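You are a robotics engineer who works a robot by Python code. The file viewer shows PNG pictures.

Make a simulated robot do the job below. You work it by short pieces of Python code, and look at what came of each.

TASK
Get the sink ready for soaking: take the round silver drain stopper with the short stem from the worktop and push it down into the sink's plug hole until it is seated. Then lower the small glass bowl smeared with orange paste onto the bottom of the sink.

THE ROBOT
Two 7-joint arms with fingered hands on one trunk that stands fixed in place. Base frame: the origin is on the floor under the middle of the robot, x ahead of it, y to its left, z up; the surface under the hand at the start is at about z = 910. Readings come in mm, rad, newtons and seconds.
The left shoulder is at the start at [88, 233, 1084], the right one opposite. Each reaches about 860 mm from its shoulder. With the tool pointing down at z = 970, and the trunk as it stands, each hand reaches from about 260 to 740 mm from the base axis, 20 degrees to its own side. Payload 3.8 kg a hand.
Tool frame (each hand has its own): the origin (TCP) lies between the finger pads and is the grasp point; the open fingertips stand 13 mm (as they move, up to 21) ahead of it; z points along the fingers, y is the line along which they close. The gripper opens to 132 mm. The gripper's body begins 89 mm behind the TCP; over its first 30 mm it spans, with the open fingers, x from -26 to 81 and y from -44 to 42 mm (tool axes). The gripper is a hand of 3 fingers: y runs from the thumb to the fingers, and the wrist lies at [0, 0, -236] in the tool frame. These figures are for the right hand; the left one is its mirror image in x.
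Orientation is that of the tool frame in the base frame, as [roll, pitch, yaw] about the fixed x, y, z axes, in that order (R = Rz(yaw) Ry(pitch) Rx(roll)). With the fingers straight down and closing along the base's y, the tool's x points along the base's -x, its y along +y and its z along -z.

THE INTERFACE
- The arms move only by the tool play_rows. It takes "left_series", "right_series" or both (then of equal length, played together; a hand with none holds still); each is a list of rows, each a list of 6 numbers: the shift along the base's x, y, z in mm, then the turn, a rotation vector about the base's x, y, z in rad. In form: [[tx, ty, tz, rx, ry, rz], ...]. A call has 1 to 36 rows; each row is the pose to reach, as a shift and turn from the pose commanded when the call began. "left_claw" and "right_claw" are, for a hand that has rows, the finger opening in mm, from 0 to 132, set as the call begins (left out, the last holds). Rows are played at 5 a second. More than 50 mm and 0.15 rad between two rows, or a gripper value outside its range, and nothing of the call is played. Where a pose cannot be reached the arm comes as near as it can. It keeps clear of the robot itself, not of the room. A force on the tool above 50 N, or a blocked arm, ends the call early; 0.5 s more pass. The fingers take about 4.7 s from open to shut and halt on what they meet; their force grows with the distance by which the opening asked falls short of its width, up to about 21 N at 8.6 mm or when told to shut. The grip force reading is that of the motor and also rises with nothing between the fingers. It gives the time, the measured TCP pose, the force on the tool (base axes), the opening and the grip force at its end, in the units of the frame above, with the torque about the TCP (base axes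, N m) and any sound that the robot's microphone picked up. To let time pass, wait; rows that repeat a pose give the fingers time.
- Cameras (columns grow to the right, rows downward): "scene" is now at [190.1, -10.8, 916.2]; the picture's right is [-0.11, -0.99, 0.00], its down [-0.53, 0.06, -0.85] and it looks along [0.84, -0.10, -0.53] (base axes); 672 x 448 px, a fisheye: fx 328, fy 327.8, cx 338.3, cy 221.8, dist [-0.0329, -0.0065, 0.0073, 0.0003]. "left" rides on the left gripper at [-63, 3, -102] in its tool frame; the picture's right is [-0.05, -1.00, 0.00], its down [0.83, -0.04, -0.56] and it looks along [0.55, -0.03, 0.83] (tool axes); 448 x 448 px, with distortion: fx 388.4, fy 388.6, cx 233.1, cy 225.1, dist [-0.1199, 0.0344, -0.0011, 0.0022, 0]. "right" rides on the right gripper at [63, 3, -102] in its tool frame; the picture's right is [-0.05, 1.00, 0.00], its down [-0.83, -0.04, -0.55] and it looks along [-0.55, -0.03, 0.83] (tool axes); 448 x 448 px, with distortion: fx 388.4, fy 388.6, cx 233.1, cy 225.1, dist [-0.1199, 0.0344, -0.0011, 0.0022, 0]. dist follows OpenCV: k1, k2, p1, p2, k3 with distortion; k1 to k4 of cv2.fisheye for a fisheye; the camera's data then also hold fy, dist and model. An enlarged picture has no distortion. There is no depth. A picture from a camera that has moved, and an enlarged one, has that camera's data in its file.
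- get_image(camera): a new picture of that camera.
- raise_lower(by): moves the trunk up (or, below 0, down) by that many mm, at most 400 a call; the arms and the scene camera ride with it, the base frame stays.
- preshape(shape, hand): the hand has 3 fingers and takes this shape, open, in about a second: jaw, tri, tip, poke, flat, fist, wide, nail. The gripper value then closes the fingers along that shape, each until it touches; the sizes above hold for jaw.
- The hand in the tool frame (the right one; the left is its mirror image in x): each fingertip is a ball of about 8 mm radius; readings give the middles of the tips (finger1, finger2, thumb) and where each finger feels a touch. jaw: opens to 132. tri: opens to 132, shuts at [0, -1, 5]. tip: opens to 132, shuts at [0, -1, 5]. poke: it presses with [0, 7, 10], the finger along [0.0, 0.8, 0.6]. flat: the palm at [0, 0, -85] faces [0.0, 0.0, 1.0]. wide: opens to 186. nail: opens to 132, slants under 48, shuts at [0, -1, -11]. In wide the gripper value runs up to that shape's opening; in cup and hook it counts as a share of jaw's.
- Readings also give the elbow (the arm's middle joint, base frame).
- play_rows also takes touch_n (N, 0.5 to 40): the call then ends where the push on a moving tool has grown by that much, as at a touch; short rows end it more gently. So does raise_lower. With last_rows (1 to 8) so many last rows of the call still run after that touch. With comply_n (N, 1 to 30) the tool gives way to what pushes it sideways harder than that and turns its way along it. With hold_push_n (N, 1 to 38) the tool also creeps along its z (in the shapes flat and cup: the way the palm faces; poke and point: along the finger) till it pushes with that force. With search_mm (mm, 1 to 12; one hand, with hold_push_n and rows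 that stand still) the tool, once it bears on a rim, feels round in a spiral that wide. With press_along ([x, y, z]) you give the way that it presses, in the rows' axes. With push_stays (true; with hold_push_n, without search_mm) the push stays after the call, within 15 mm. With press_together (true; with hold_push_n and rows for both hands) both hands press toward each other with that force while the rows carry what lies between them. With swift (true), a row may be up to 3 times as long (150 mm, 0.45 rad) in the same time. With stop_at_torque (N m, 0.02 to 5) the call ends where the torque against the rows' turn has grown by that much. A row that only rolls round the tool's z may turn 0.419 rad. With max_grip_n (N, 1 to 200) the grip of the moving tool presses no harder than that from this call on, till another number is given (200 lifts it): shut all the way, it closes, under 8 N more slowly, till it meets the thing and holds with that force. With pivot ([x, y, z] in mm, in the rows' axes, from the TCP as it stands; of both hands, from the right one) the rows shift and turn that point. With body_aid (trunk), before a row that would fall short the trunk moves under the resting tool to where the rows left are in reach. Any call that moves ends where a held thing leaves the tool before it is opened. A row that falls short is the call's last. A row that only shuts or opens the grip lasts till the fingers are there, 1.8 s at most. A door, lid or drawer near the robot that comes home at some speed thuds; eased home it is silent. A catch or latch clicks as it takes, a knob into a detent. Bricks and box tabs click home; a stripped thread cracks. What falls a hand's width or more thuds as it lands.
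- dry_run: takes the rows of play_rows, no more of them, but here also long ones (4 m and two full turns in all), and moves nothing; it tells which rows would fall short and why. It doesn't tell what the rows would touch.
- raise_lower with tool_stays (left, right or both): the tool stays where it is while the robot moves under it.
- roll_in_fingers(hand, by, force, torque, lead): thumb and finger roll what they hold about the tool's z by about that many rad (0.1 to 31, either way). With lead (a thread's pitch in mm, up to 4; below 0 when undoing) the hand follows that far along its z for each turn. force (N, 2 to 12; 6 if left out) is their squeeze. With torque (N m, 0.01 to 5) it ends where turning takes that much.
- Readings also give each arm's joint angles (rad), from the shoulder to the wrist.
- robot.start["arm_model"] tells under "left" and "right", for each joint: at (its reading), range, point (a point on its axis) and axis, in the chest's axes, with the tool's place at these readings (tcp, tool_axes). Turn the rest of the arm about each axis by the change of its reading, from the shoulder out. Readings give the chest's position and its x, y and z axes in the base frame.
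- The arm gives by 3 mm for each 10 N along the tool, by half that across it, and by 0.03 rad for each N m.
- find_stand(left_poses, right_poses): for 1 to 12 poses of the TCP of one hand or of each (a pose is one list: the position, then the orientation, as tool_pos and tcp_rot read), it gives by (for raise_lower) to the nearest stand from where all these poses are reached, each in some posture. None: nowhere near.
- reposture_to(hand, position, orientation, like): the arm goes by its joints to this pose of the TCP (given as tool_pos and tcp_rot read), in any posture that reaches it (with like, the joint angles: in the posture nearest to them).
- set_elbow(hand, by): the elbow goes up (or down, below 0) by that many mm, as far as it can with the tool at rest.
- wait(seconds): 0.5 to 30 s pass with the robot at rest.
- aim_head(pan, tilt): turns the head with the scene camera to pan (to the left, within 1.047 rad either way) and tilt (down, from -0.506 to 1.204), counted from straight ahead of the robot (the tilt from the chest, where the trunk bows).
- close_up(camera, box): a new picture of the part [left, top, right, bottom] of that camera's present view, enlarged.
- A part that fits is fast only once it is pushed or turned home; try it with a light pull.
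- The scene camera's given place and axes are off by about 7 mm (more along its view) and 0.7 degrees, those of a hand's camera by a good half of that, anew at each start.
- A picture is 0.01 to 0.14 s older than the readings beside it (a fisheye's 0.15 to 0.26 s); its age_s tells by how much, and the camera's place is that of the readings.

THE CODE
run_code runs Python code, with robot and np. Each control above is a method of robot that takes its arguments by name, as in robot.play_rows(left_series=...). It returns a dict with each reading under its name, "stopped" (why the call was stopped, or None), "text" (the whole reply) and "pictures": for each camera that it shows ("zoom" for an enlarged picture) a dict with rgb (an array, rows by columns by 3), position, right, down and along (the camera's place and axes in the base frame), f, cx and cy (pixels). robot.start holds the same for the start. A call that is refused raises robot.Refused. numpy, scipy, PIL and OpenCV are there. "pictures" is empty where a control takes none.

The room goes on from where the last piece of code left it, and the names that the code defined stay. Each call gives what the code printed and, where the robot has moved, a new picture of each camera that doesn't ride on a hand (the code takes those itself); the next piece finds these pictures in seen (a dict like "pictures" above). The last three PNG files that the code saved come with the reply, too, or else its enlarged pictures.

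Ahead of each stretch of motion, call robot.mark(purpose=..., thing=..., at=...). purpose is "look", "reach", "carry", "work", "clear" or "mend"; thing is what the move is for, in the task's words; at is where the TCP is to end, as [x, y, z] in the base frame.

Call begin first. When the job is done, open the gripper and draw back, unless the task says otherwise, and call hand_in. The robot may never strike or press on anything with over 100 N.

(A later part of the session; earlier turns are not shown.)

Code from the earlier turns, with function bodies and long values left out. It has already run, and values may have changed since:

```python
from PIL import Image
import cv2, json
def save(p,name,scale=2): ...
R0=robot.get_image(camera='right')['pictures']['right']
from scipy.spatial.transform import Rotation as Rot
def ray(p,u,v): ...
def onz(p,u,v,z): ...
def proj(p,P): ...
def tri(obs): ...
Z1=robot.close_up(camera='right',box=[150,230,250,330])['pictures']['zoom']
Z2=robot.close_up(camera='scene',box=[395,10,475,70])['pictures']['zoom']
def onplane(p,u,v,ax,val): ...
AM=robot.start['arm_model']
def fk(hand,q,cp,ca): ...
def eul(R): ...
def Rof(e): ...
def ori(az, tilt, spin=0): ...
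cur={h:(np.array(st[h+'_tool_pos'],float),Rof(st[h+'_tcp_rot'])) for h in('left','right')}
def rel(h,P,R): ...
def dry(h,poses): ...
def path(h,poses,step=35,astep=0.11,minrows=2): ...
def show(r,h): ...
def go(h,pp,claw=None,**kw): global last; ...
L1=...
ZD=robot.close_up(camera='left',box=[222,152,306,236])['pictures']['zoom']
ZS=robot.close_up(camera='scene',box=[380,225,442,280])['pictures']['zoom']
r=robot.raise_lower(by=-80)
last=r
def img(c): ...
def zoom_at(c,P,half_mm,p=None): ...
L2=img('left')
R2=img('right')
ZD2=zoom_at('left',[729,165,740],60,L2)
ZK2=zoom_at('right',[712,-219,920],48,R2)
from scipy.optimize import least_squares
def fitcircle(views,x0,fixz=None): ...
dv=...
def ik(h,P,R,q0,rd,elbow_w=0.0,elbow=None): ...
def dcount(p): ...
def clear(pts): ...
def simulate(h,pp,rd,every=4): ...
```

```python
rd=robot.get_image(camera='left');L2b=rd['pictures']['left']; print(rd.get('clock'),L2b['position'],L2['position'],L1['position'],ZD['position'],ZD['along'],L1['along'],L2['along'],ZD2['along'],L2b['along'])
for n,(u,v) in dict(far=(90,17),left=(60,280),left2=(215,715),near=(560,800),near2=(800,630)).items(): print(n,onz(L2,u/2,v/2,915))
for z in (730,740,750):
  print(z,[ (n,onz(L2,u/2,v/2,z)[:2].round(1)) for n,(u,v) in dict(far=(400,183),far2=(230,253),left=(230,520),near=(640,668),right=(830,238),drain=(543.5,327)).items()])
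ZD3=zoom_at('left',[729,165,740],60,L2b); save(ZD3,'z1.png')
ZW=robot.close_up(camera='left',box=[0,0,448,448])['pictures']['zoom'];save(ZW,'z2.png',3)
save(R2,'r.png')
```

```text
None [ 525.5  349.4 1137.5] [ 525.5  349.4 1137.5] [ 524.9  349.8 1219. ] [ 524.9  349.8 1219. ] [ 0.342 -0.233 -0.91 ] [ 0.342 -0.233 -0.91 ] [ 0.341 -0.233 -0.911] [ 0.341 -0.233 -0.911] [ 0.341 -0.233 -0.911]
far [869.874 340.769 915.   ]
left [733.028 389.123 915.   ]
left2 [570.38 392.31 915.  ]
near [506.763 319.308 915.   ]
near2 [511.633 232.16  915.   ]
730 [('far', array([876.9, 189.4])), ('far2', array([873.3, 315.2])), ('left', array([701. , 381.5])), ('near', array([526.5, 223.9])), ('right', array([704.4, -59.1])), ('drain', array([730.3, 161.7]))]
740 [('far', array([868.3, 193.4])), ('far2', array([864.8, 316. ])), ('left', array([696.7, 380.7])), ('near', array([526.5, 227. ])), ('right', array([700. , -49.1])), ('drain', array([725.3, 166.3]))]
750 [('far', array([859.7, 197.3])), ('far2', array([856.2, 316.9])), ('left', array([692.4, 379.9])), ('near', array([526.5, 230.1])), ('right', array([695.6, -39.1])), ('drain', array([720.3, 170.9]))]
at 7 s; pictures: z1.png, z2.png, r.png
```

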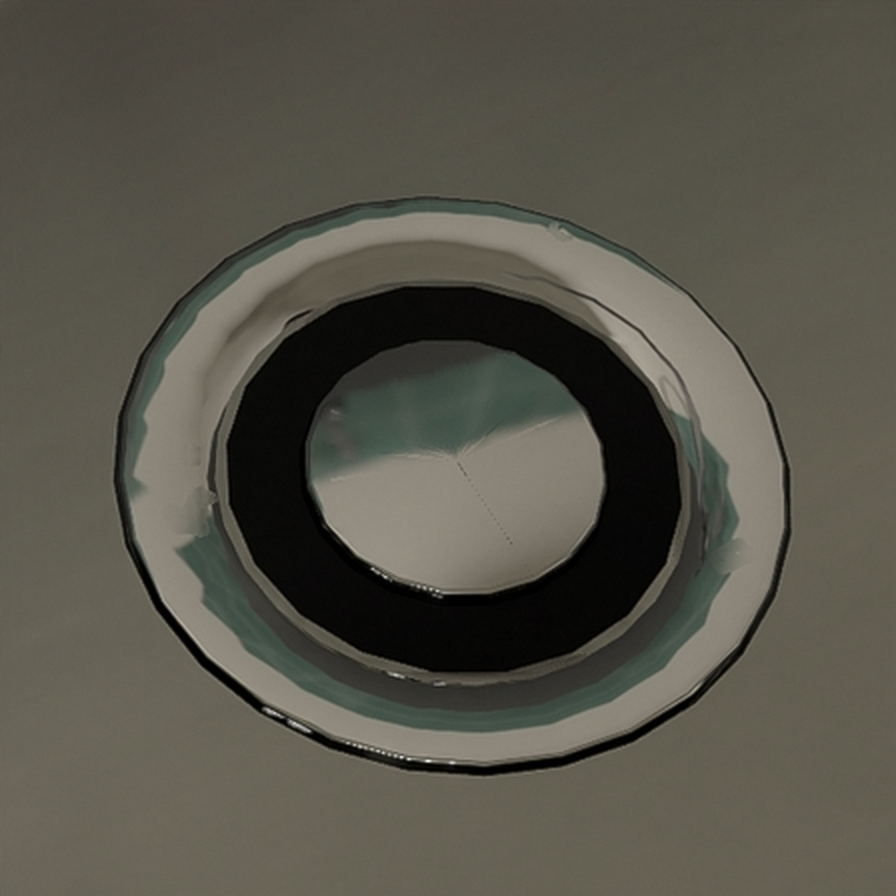

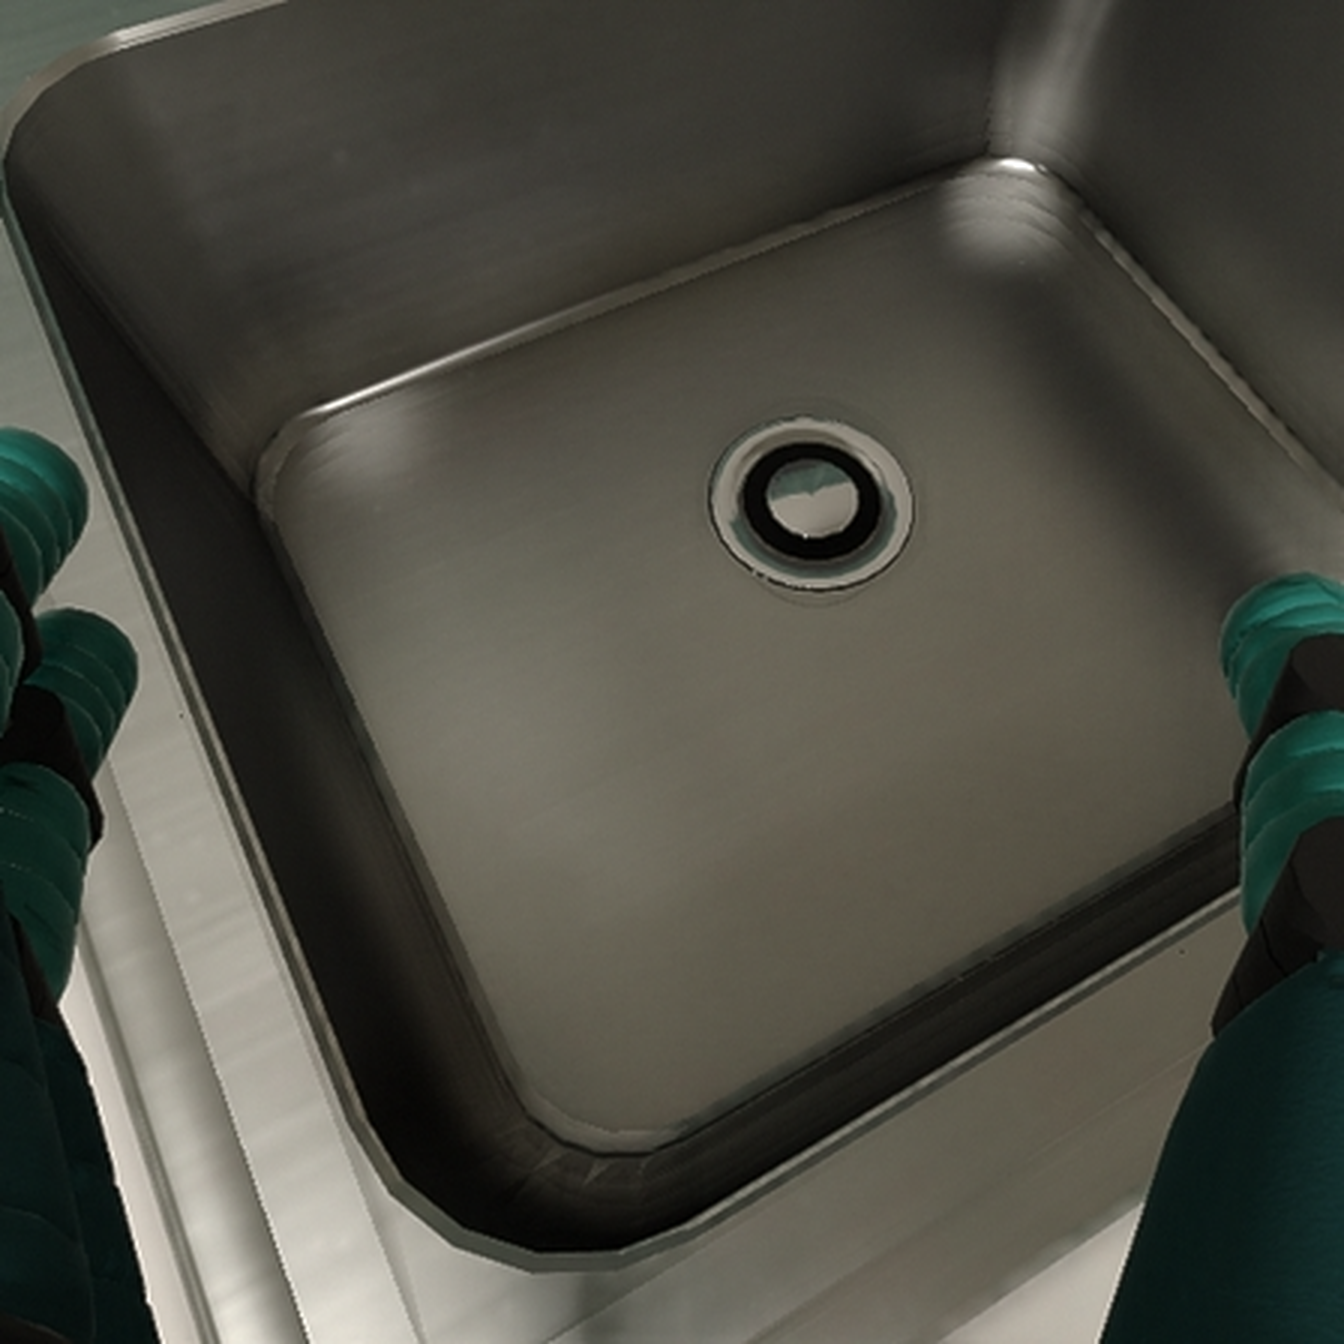

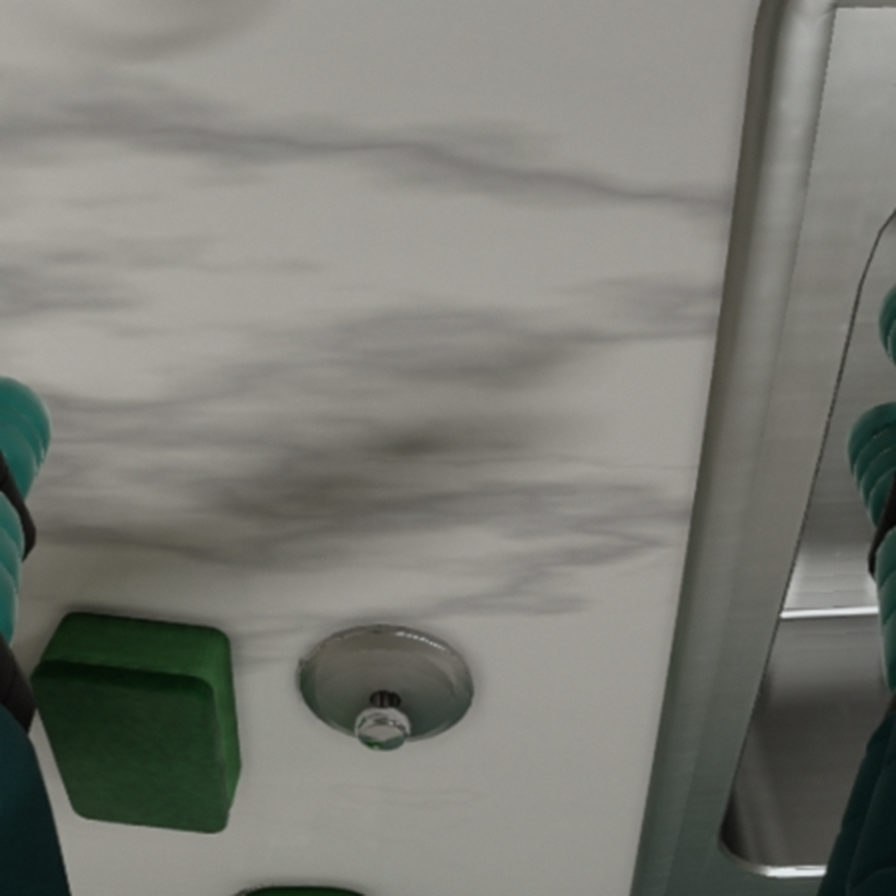

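```python
def rows(h,pp):
    out=[];prev=np.zeros(3)
    for P,R in pp:
        r_=np.array(rel(h,P,R));v=r_[3:];n=np.linalg.norm(v)
        if n>1e-6:
            alt=v*(1-2*np.pi/n)
            if np.linalg.norm(alt-prev)<np.linalg.norm(v-prev): v=alt
        prev=v; out.append([float(x) for x in np.r_[r_[:3],v]])
    return out
def dry(h,pp):
    try: return robot.dry_run(**{h+'_series':rows(h,pp)})['text']
    except robot.Refused as e: return 'refused '+str(e)
def go(h,pp,claw=None,**kw):
    global last
    a={h+'_series':rows(h,pp)}
    if claw is not None: a[h+'_claw']=claw
    r=robot.play_rows(**a,**kw); last=r
    if r['stopped'] is None and 'hold_push_n' not in kw and 'comply_n' not in kw: cur[h]=(np.array(pp[-1][0],float),pp[-1][1])
    else: cur[h]=(np.array(r[h+'_tool_pos'],float),Rof(r[h+'_tcp_rot']))
    show(r,h)
    for ln in r['text'].split('\n'):
        if not any(ln.startswith(k) for k in ('clock','left_','right_tool','right_tcp','right_contact','right_ft','right_grip','right_shape','right_fingertips','right_joint','right_elbow','trunk travel','chest','head pan')): print('  >',ln)
    return r
RG=ori(20,35,-180)
PG=np.array([706,-222,972.])
pp=path('right',[([615,-200,1003],ori(10,17,-90)),(PG,RG)],astep=0.155)
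t=dry('right',pp);print(len(pp),t)
if t.startswith('every'):
    r=go('right',pp,claw=44)
    R3=img('right');save(R3,'r.png')
    ZK3=zoom_at('right',[716,-219,925],50,R3);save(ZK3,'z1.png')
```

```text
28 every row is in reach
right fingertips at the last pose, as now bent (base frame): [[744.0, -287.0, 974.0], [725.0, -294.0, 960.0], [683.0, -151.0, 968.0]]
stopped None clock 12.9
  tool_pos [706.4, -221.4, 971.5]
  tcp_rot [3.138, -0.606, 0.346]
  contact_force [0.8, 1.3, -0.5]
  ft_torque [0.0, -0.04, 0.02]
  gripper_width 43.9
  grip_force 0.1
  fingertips [[12.5, 29.6, 4.6], [-12.6, 30.2, 4.9], [-0.2, -30.9, 3.2]]
  joint angles [2.19, 1.264, -1.185, 1.445, -1.599, 1.285, -1.196]
  elbow [343.7, -434.7, 1079.9]
  chest [56.7, 0.1, 994.7] [0.8389, 0.0, -0.5442]
  > right joints allow a turn about the tool's z of: [4.189, -1.745]
at 13 s; pictures: scene, r.png, z1.png
```

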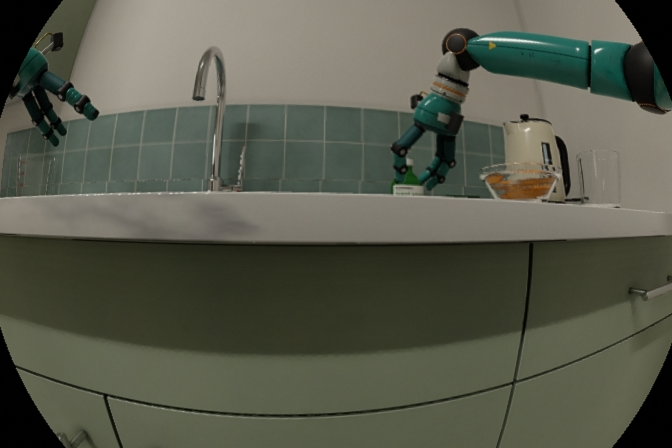

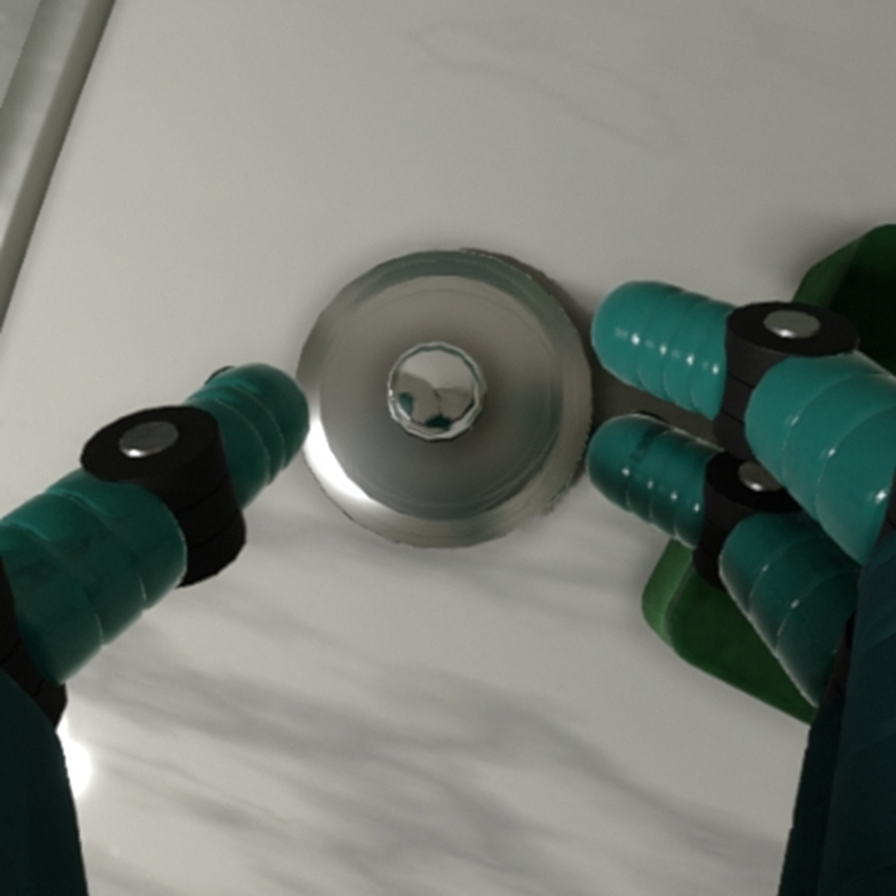

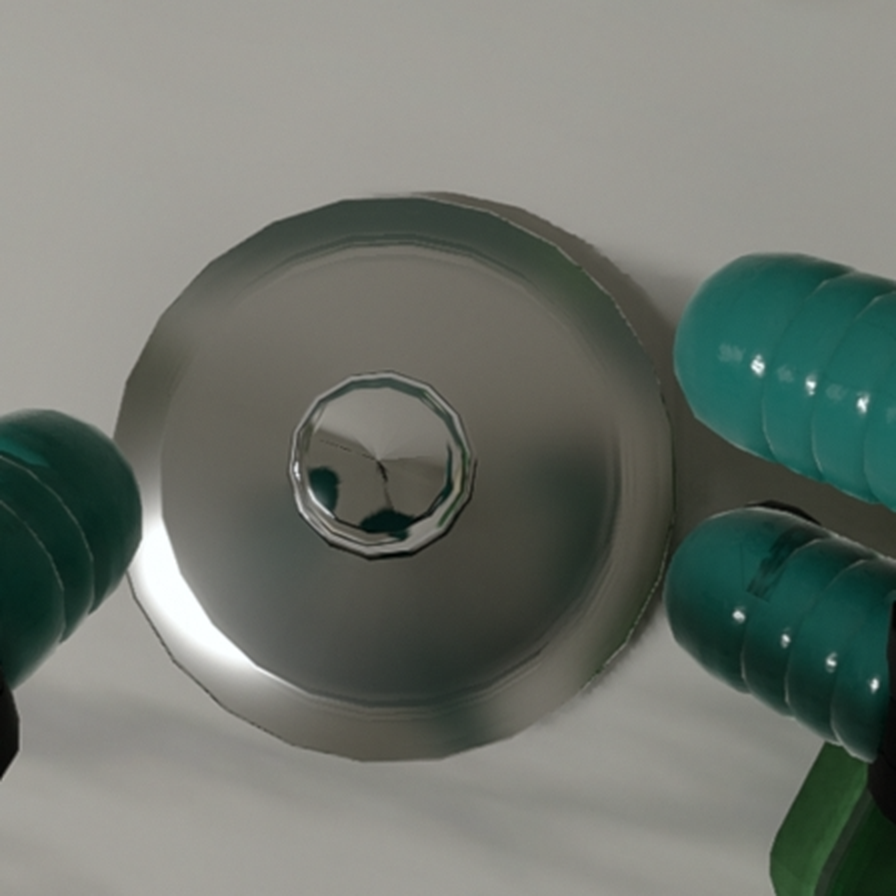

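```python
def tips(r,h='right'):
    return np.array(r[h+'_tool_pos'])+np.array(r[h+'_fingertips'])@Rof(r[h+'_tcp_rot']).T
def circ(C,rad,n=60,N=(0,0,1)):
    N=np.array(N,float);N/=np.linalg.norm(N);a=np.cross(N,[1,0.1,0]);a/=np.linalg.norm(a);b=np.cross(N,a)
    t=np.linspace(0,2*np.pi,n);return np.array(C)+rad*(np.outer(np.cos(t),a)+np.outer(np.sin(t),b))
def overlay(p,curves,name,s=2):
    im=cv2.resize(np.ascontiguousarray(p['rgb']).astype(np.uint8),None,fx=s,fy=s,interpolation=cv2.INTER_CUBIC)
    for c in curves:
        for u,v in proj(p,c): cv2.circle(im,(int(round(s*(u+.5)-.5)),int(round(s*(v+.5)-.5))),1,(255,0,0),-1)
    Image.fromarray(im).save(name)
r3=last
ZF3=robot.close_up(camera='right',box=[95,75,355,335])['pictures']['zoom']
T3=tips(r3);print(T3)
overlay(ZF3,[circ(t,8,30,t-ZF3['position']) for t in T3],'z1.png',3)
disc3=[(ZK3,[(126,383),(209,260),(349,198),(424,198),(562,256),(655,375),(672,450),(662,590),(506,738),(362,760),(228,710),(132,595)])]
for z in (910,912,914,916): print(z,fitcircle(disc3,[714,-219,z,34],z),onz(ZK3,380/2,461/2,z+22.5))
print(tri([(ZK3,380/2,461/2),(ZK2,457/2,574/2),(Z1,441/2,578/2)]))
print(tri([(ZK3,380/2,461/2),(ZS,659/2,535/2),(Z2,279,343)]))
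```

```text
[[ 728.517 -244.909  974.926]
 [ 709.473 -252.413  960.385]
 [ 697.544 -191.758  968.665]]
910 (array([ 712.283, -211.834,  910.   ,   35.476]), np.float64(0.9883669345727526)) [ 712.319 -212.12   932.5  ]
912 (array([ 712.157, -212.003,  912.   ,   35.085]), np.float64(0.9774878265743396)) [ 712.174 -212.31   934.5  ]
914 (array([ 712.03 , -212.172,  914.   ,   34.695]), np.float64(0.9666087184262366)) [ 712.029 -212.499  936.5  ]
916 (array([ 711.904, -212.341,  916.   ,   34.304]), np.float64(0.9557296104043758)) [ 711.885 -212.689  938.5  ]
(array([ 711.103, -216.119,  939.105]), [np.float64(3.432990632222271), np.float64(1.9409045824768167), np.float64(1.9009851330299792)])
(array([ 710.3  , -217.034,  933.083]), [np.float64(5.21074764116069), np.float64(0.9602446623751658), np.float64(4.25324001898599)])
at 13 s; pictures: z1.png
```

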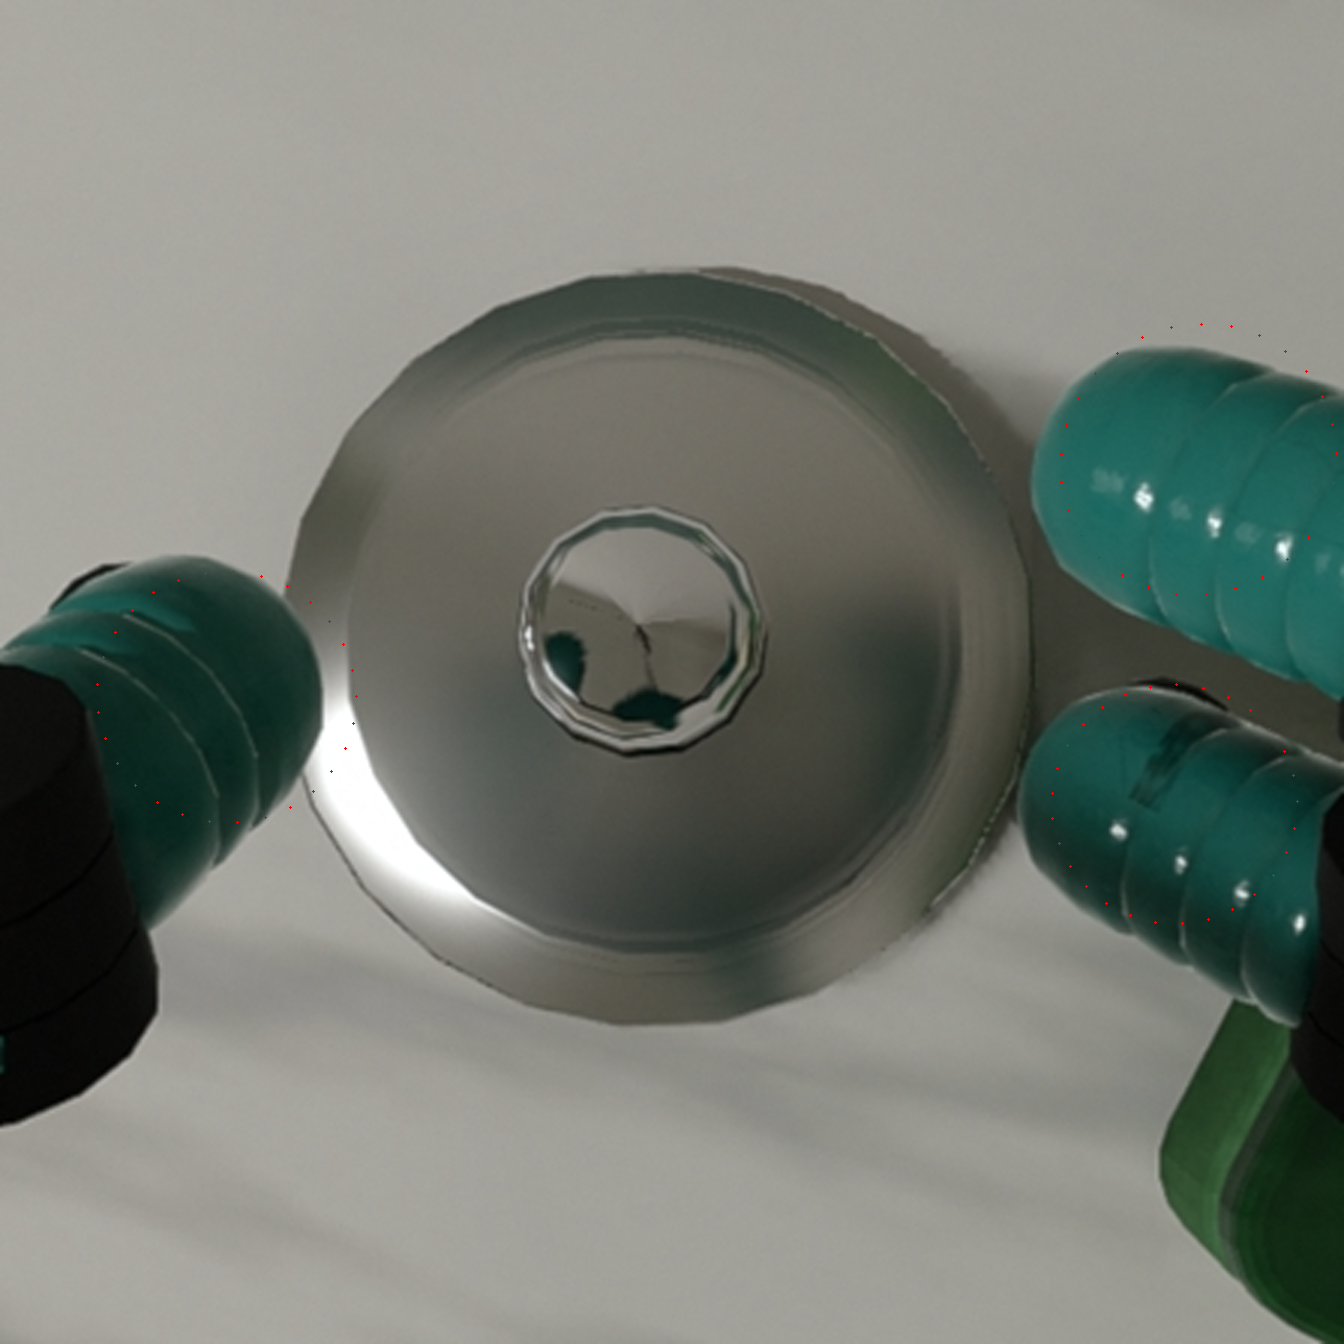

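```python
K=np.array([713.5,-214.7,0])
off=RG@np.array([0,1.9,4.2]); Pg=K-off; print(Pg)
zs=[967,962,957,952,947,943.5,941,939.5,938.3,937.1,936,935,934,933,932]
p0=cur['right'][0]
pp=[(np.r_[p0[:2]+(Pg[:2]-p0[:2])*min(1,(i+1)/4),z],RG) for i,z in enumerate(zs)]
robot.mark(purpose='reach',thing='round silver drain stopper',at=[float(Pg[0]),float(Pg[1]),936])
r=go('right',pp,claw=30,touch_n=2.5)
print(tips(r))
R4=img('right');save(R4,'r.png')
```

```text
[ 710.586 -213.739    3.44 ]
stopped stopped in row 12 (right hand): the force on the tool changed by as much as was asked; the commanded pose now lies on the row's line, as far along as the tool got clock 15.9
  tool_pos [710.5, -213.2, 938.7]
  tcp_rot [3.138, -0.606, 0.344]
  contact_force [0.6, -1.1, 0.7]
  ft_torque [-0.03, 0.01, 0.0]
  gripper_width 29.9
  grip_force 0.1
  fingertips [[12.1, 22.6, 5.2], [-11.9, 22.6, 5.7], [-0.4, -24.2, 3.9]]
  joint angles [2.135, 1.251, -1.197, 1.478, -1.641, 1.225, -1.157]
  elbow [350.2, -433.4, 1065.2]
  chest [56.6, 0.1, 994.7] [0.839, 0.0, -0.5441]
  > right_touch: [-, [-16.1, 22.2, 14.4], -]
  > right joints allow a turn about the tool's z of: [4.189, -1.745]
  > stopped in row 12 (right hand): the force on the tool changed by as much as was asked; the commanded pose now lies on the row's line, as far along as the tool got
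[[ 730.236 -230.156  941.385]
 [ 711.934 -236.714  927.304]
 [ 704.172 -189.776  935.195]]
at 16 s; pictures: scene, r.png
```

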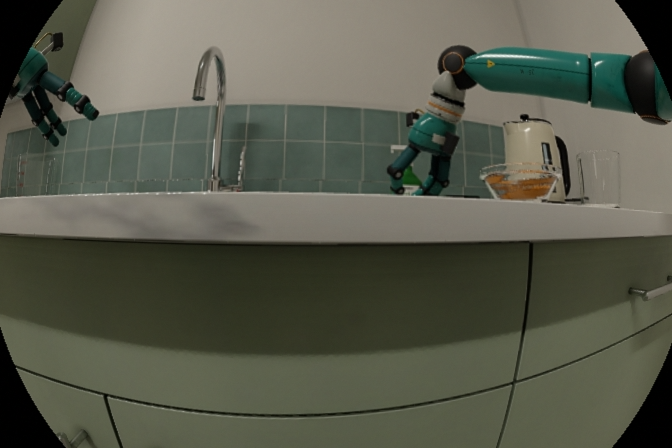

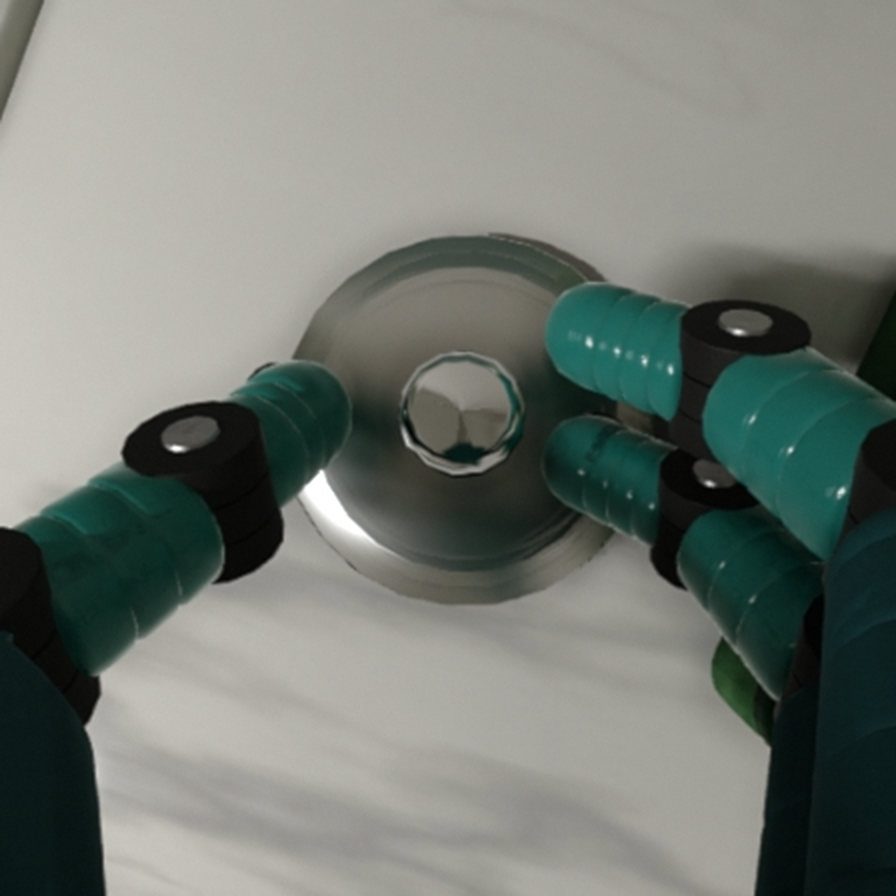

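```python
fw=np.array([np.cos(np.radians(20)),np.sin(np.radians(20)),0])
RG2=Rot.from_rotvec(-np.radians(7)*fw).as_matrix()@RG
P2=np.array([710.5,-213.6,937.5])-2.3*fw
robot.mark(purpose='reach',thing='round silver drain stopper',at=[float(x) for x in P2])
r=go('right',[((cur['right'][0]+P2)/2+[0,0,0.6],Rot.from_rotvec(-np.radians(3.5)*fw).as_matrix()@RG),(P2,RG2)])
print(tips(r)); R5=img('right');save(R5,'z1.png')
if np.linalg.norm(np.array(r['right_tool_pos'])-P2)<1.5 and np.linalg.norm(r['right_contact_force'])<4:
    r=go('right',[(P2,RG2)],claw=0,max_grip_n=15)
    print(tips(r))
R6=img('right');save(R6,'r.png')
```

```text
stopped None clock 16.7
  tool_pos [709.7, -213.9, 935.6]
  tcp_rot [2.998, -0.606, 0.44]
  contact_force [0.1, 0.1, 0.1]
  ft_torque [-0.01, -0.02, 0.03]
  gripper_width 29.4
  grip_force 0.0
  fingertips [[12.1, 22.6, 5.2], [-11.9, 22.8, 5.6], [-0.4, -24.2, 3.9]]
  joint angles [2.155, 1.246, -1.229, 1.538, -1.742, 1.25, -1.133]
  elbow [353.5, -431.8, 1068.4]
  chest [56.8, 0.1, 994.7] [0.8389, 0.0, -0.5443]
  > right joints allow a turn about the tool's z of: [4.189, -1.745]
[[ 729.528 -230.11   940.92 ]
 [ 711.978 -238.654  926.948]
 [ 703.212 -191.099  929.353]]
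at 17 s; pictures: scene, z1.png, r.png
```

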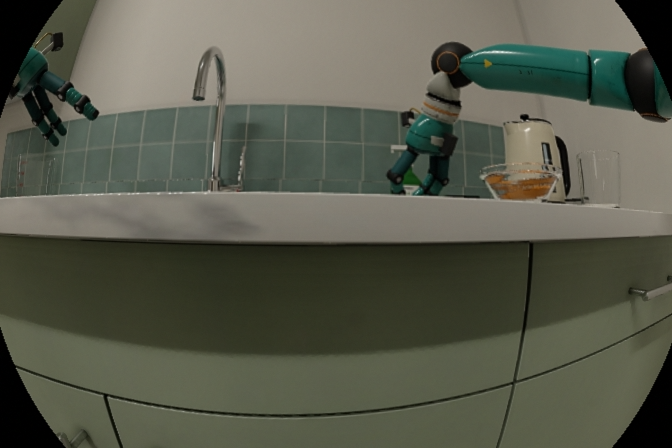

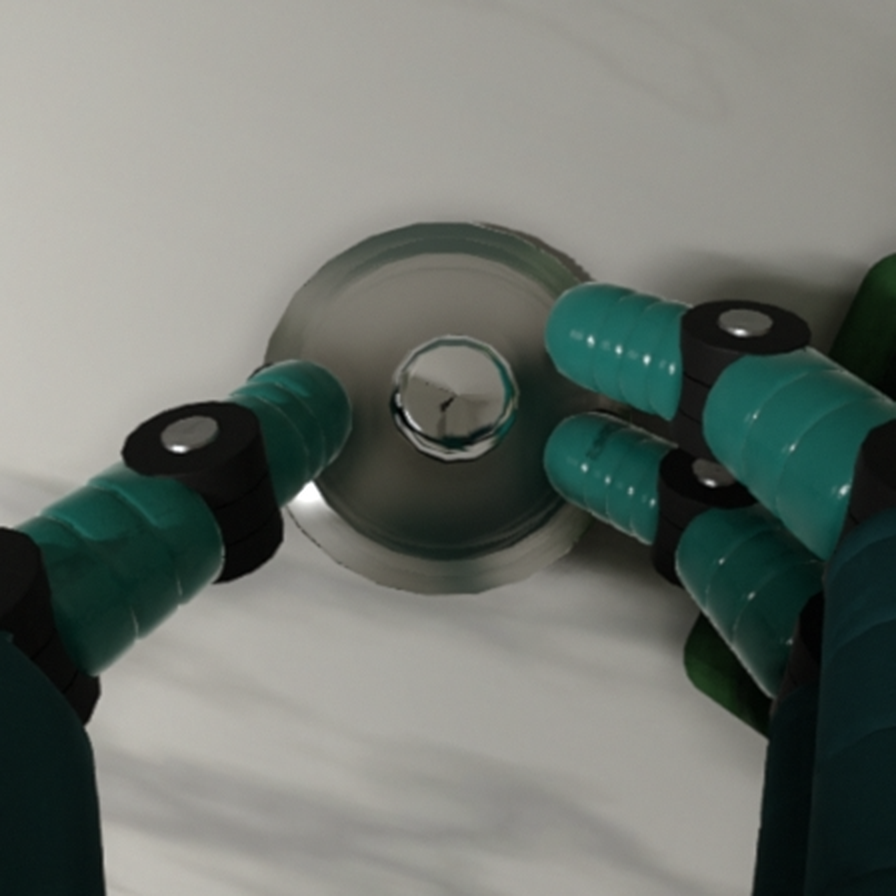

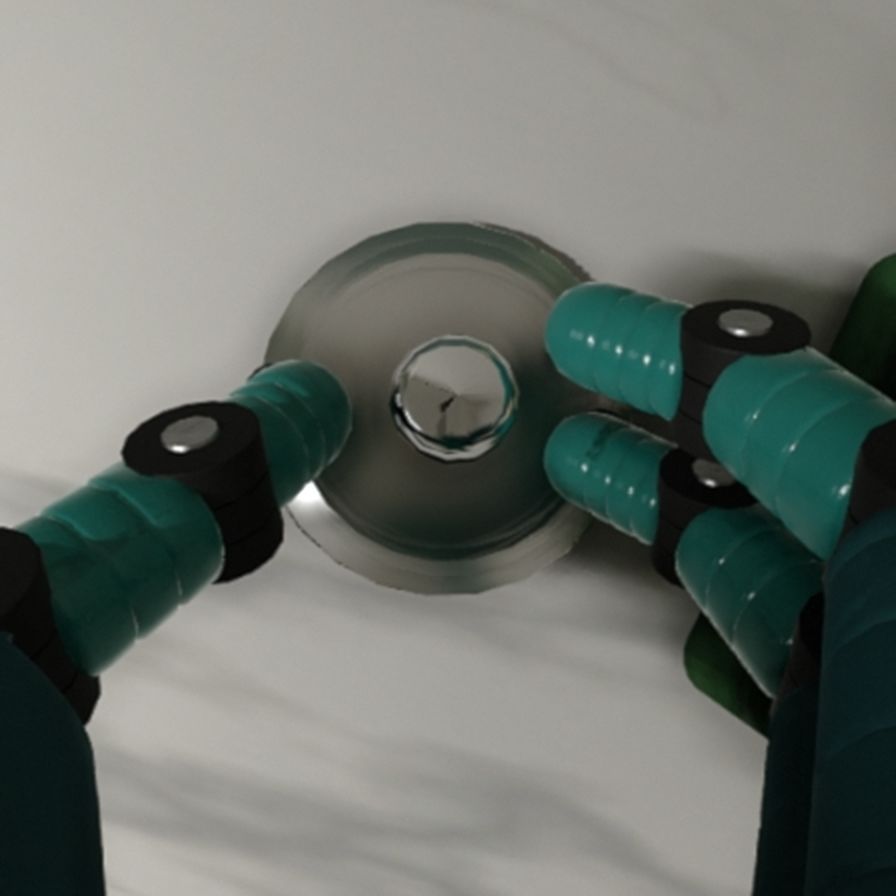

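```python
cur['right']=(np.array(last['right_tool_pos']),Rof(last['right_tcp_rot']))
RG2=cur['right'][1]
r=go('right',[(cur['right'][0]+[-0.4,0,1.1],RG2)],claw=0,max_grip_n=15)
print(tips(r));rg=r
R6=img('right');save(R6,'r.png')
ZK6=robot.close_up(camera='right',box=[110,95,330,315])['pictures']['zoom'];save(ZK6,'z1.png')
```

```text
stopped None clock 17.4
  tool_pos [708.7, -214.8, 936.7]
  tcp_rot [2.999, -0.609, 0.438]
  contact_force [-0.4, 0.0, 0.5]
  ft_torque [-0.02, -0.02, 0.01]
  gripper_width 12.2
  grip_force 2.5
  fingertips [[12.4, 15.8, 6.3], [-12.3, 15.0, 6.1], [0.2, -15.8, 3.2]]
  joint angles [2.155, 1.248, -1.227, 1.541, -1.742, 1.25, -1.127]
  elbow [353.5, -431.8, 1068.4]
  chest [56.7, 0.1, 994.7] [0.8389, 0.0, -0.5442]
  > right_touch: [[7.3, 11.0, 7.1], [-8.3, 8.8, 6.9], [1.2, -9.0, 6.0]]
  > right joints allow a turn about the tool's z of: [4.189, -1.745]
[[ 726.991 -224.492  940.52 ]
 [ 708.252 -232.362  926.46 ]
 [ 705.212 -199.666  932.375]]
at 17 s; pictures: scene, r.png, z1.png
```

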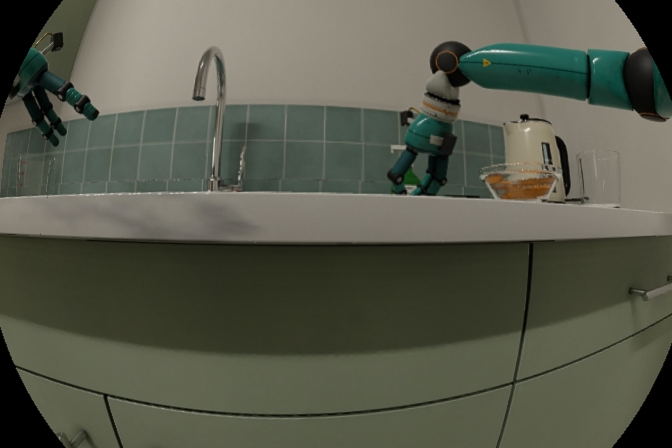

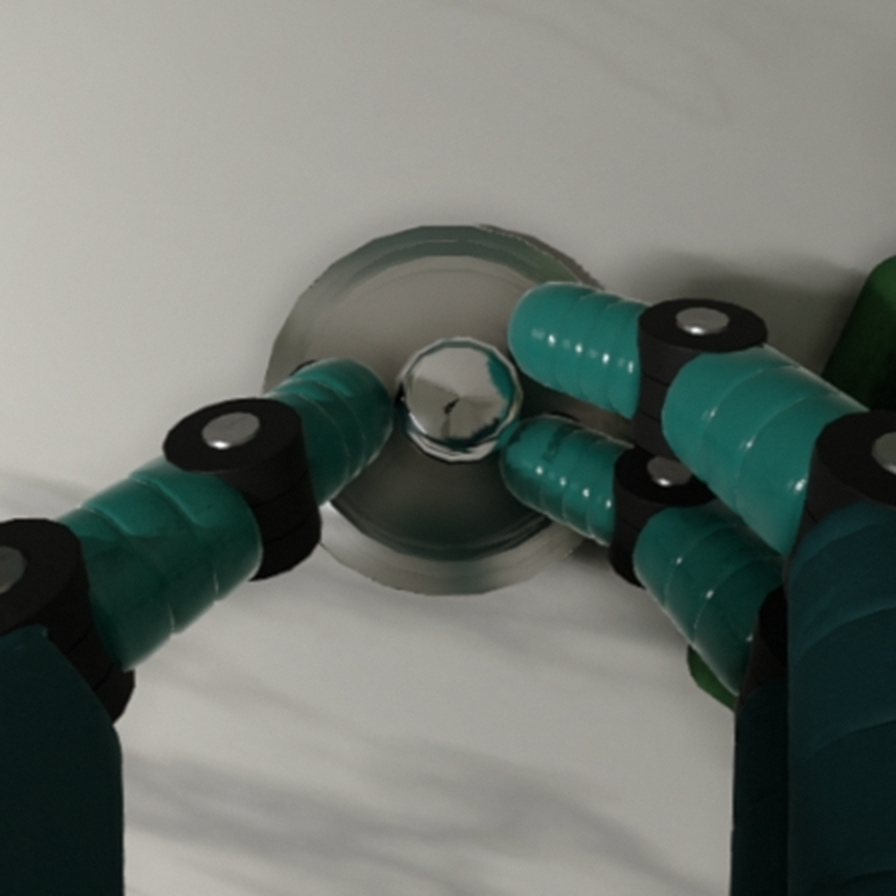

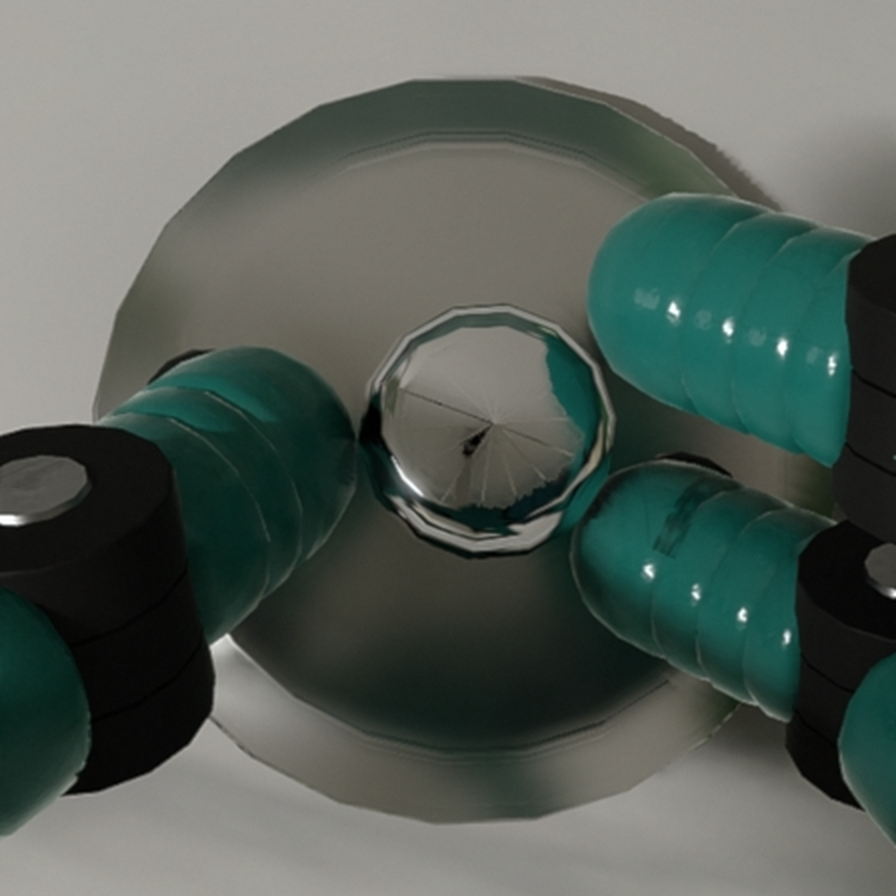

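```python
ZK7=robot.close_up(camera='right',box=[110,95,330,315])['pictures']['zoom'];save(ZK7,'z1.png')
robot.mark(purpose='carry',thing='round silver drain stopper',at=[727,160,756])
p0=cur['right'][0]
r=go('right',[(p0+d,RG2) for d in ([0,0,2],[0,0,7],[0,0,15],[-1,2,26],[-4,8,37],[-8,18,45])])
ZK8=robot.close_up(camera='right',box=[110,95,330,315])['pictures']['zoom'];save(ZK8,'z2.png')
```

```text
stopped None clock 19.0
  tool_pos [699.3, -195.9, 981.9]
  tcp_rot [2.999, -0.609, 0.438]
  contact_force [-0.1, -0.2, -0.7]
  ft_torque [0.03, -0.01, 0.02]
  gripper_width 8.8
  grip_force 14.5
  fingertips [[12.7, 11.7, 5.0], [-12.2, 11.1, 4.9], [-0.7, -11.9, 2.3]]
  joint angles [2.239, 1.211, -1.199, 1.511, -1.714, 1.349, -1.121]
  elbow [354.7, -417.4, 1088.4]
  chest [56.8, 0.2, 994.7] [0.8389, -0.0001, -0.5443]
  > right_touch: [[7.4, 10.0, 13.4], [-6.9, 8.1, 6.9], [0.5, -5.9, 5.6]]
  > right joints allow a turn about the tool's z of: [4.189, -1.745]
at 19 s; pictures: scene, z1.png, z2.png
```

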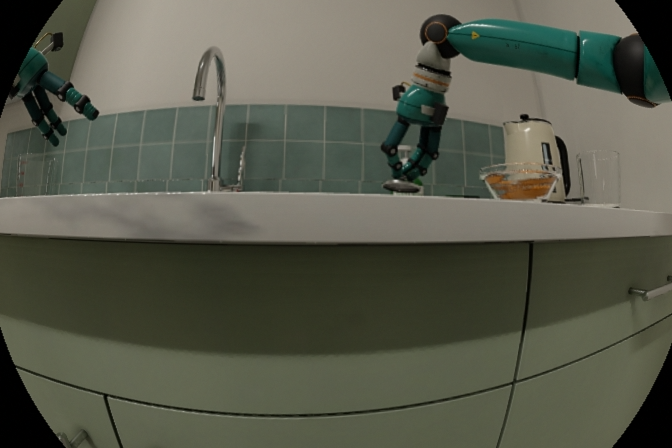

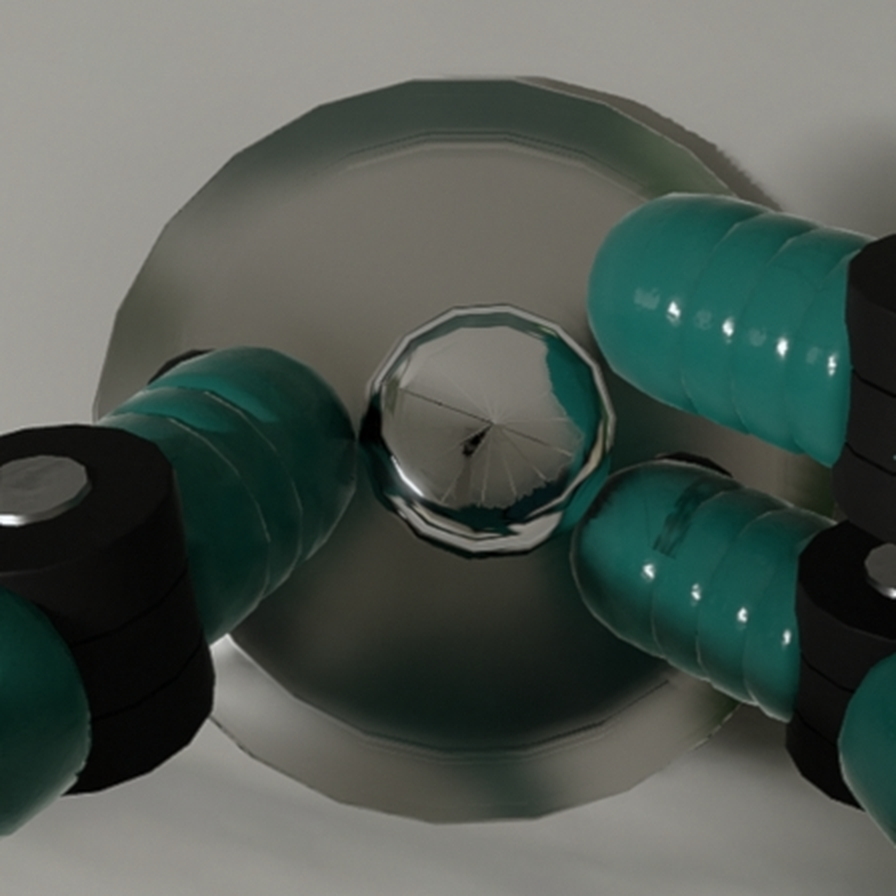

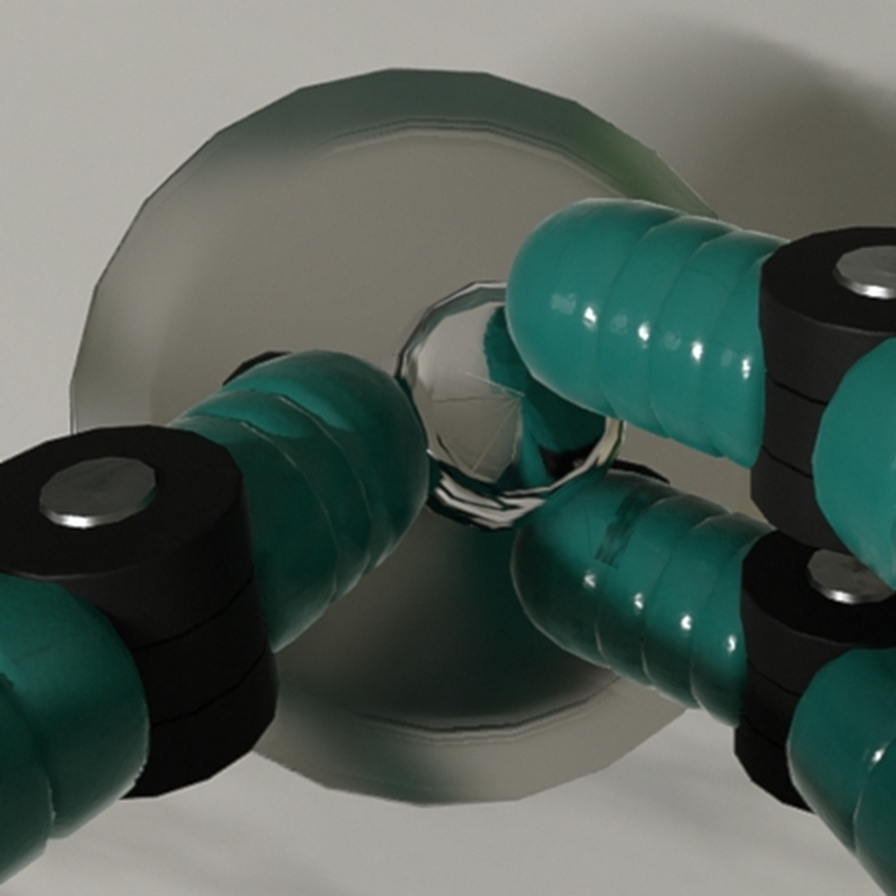

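```python
r8=last
S8=img('scene')
ZS8=robot.close_up(camera='scene',box=[372,152,432,212])['pictures']['zoom'];save(ZS8,'z1.png')
ZK8=robot.close_up(camera='right',box=[110,95,330,315])['pictures']['zoom'];save(ZK8,'z2.png')
```

```text
at 19 s; pictures: z1.png, z2.png
```

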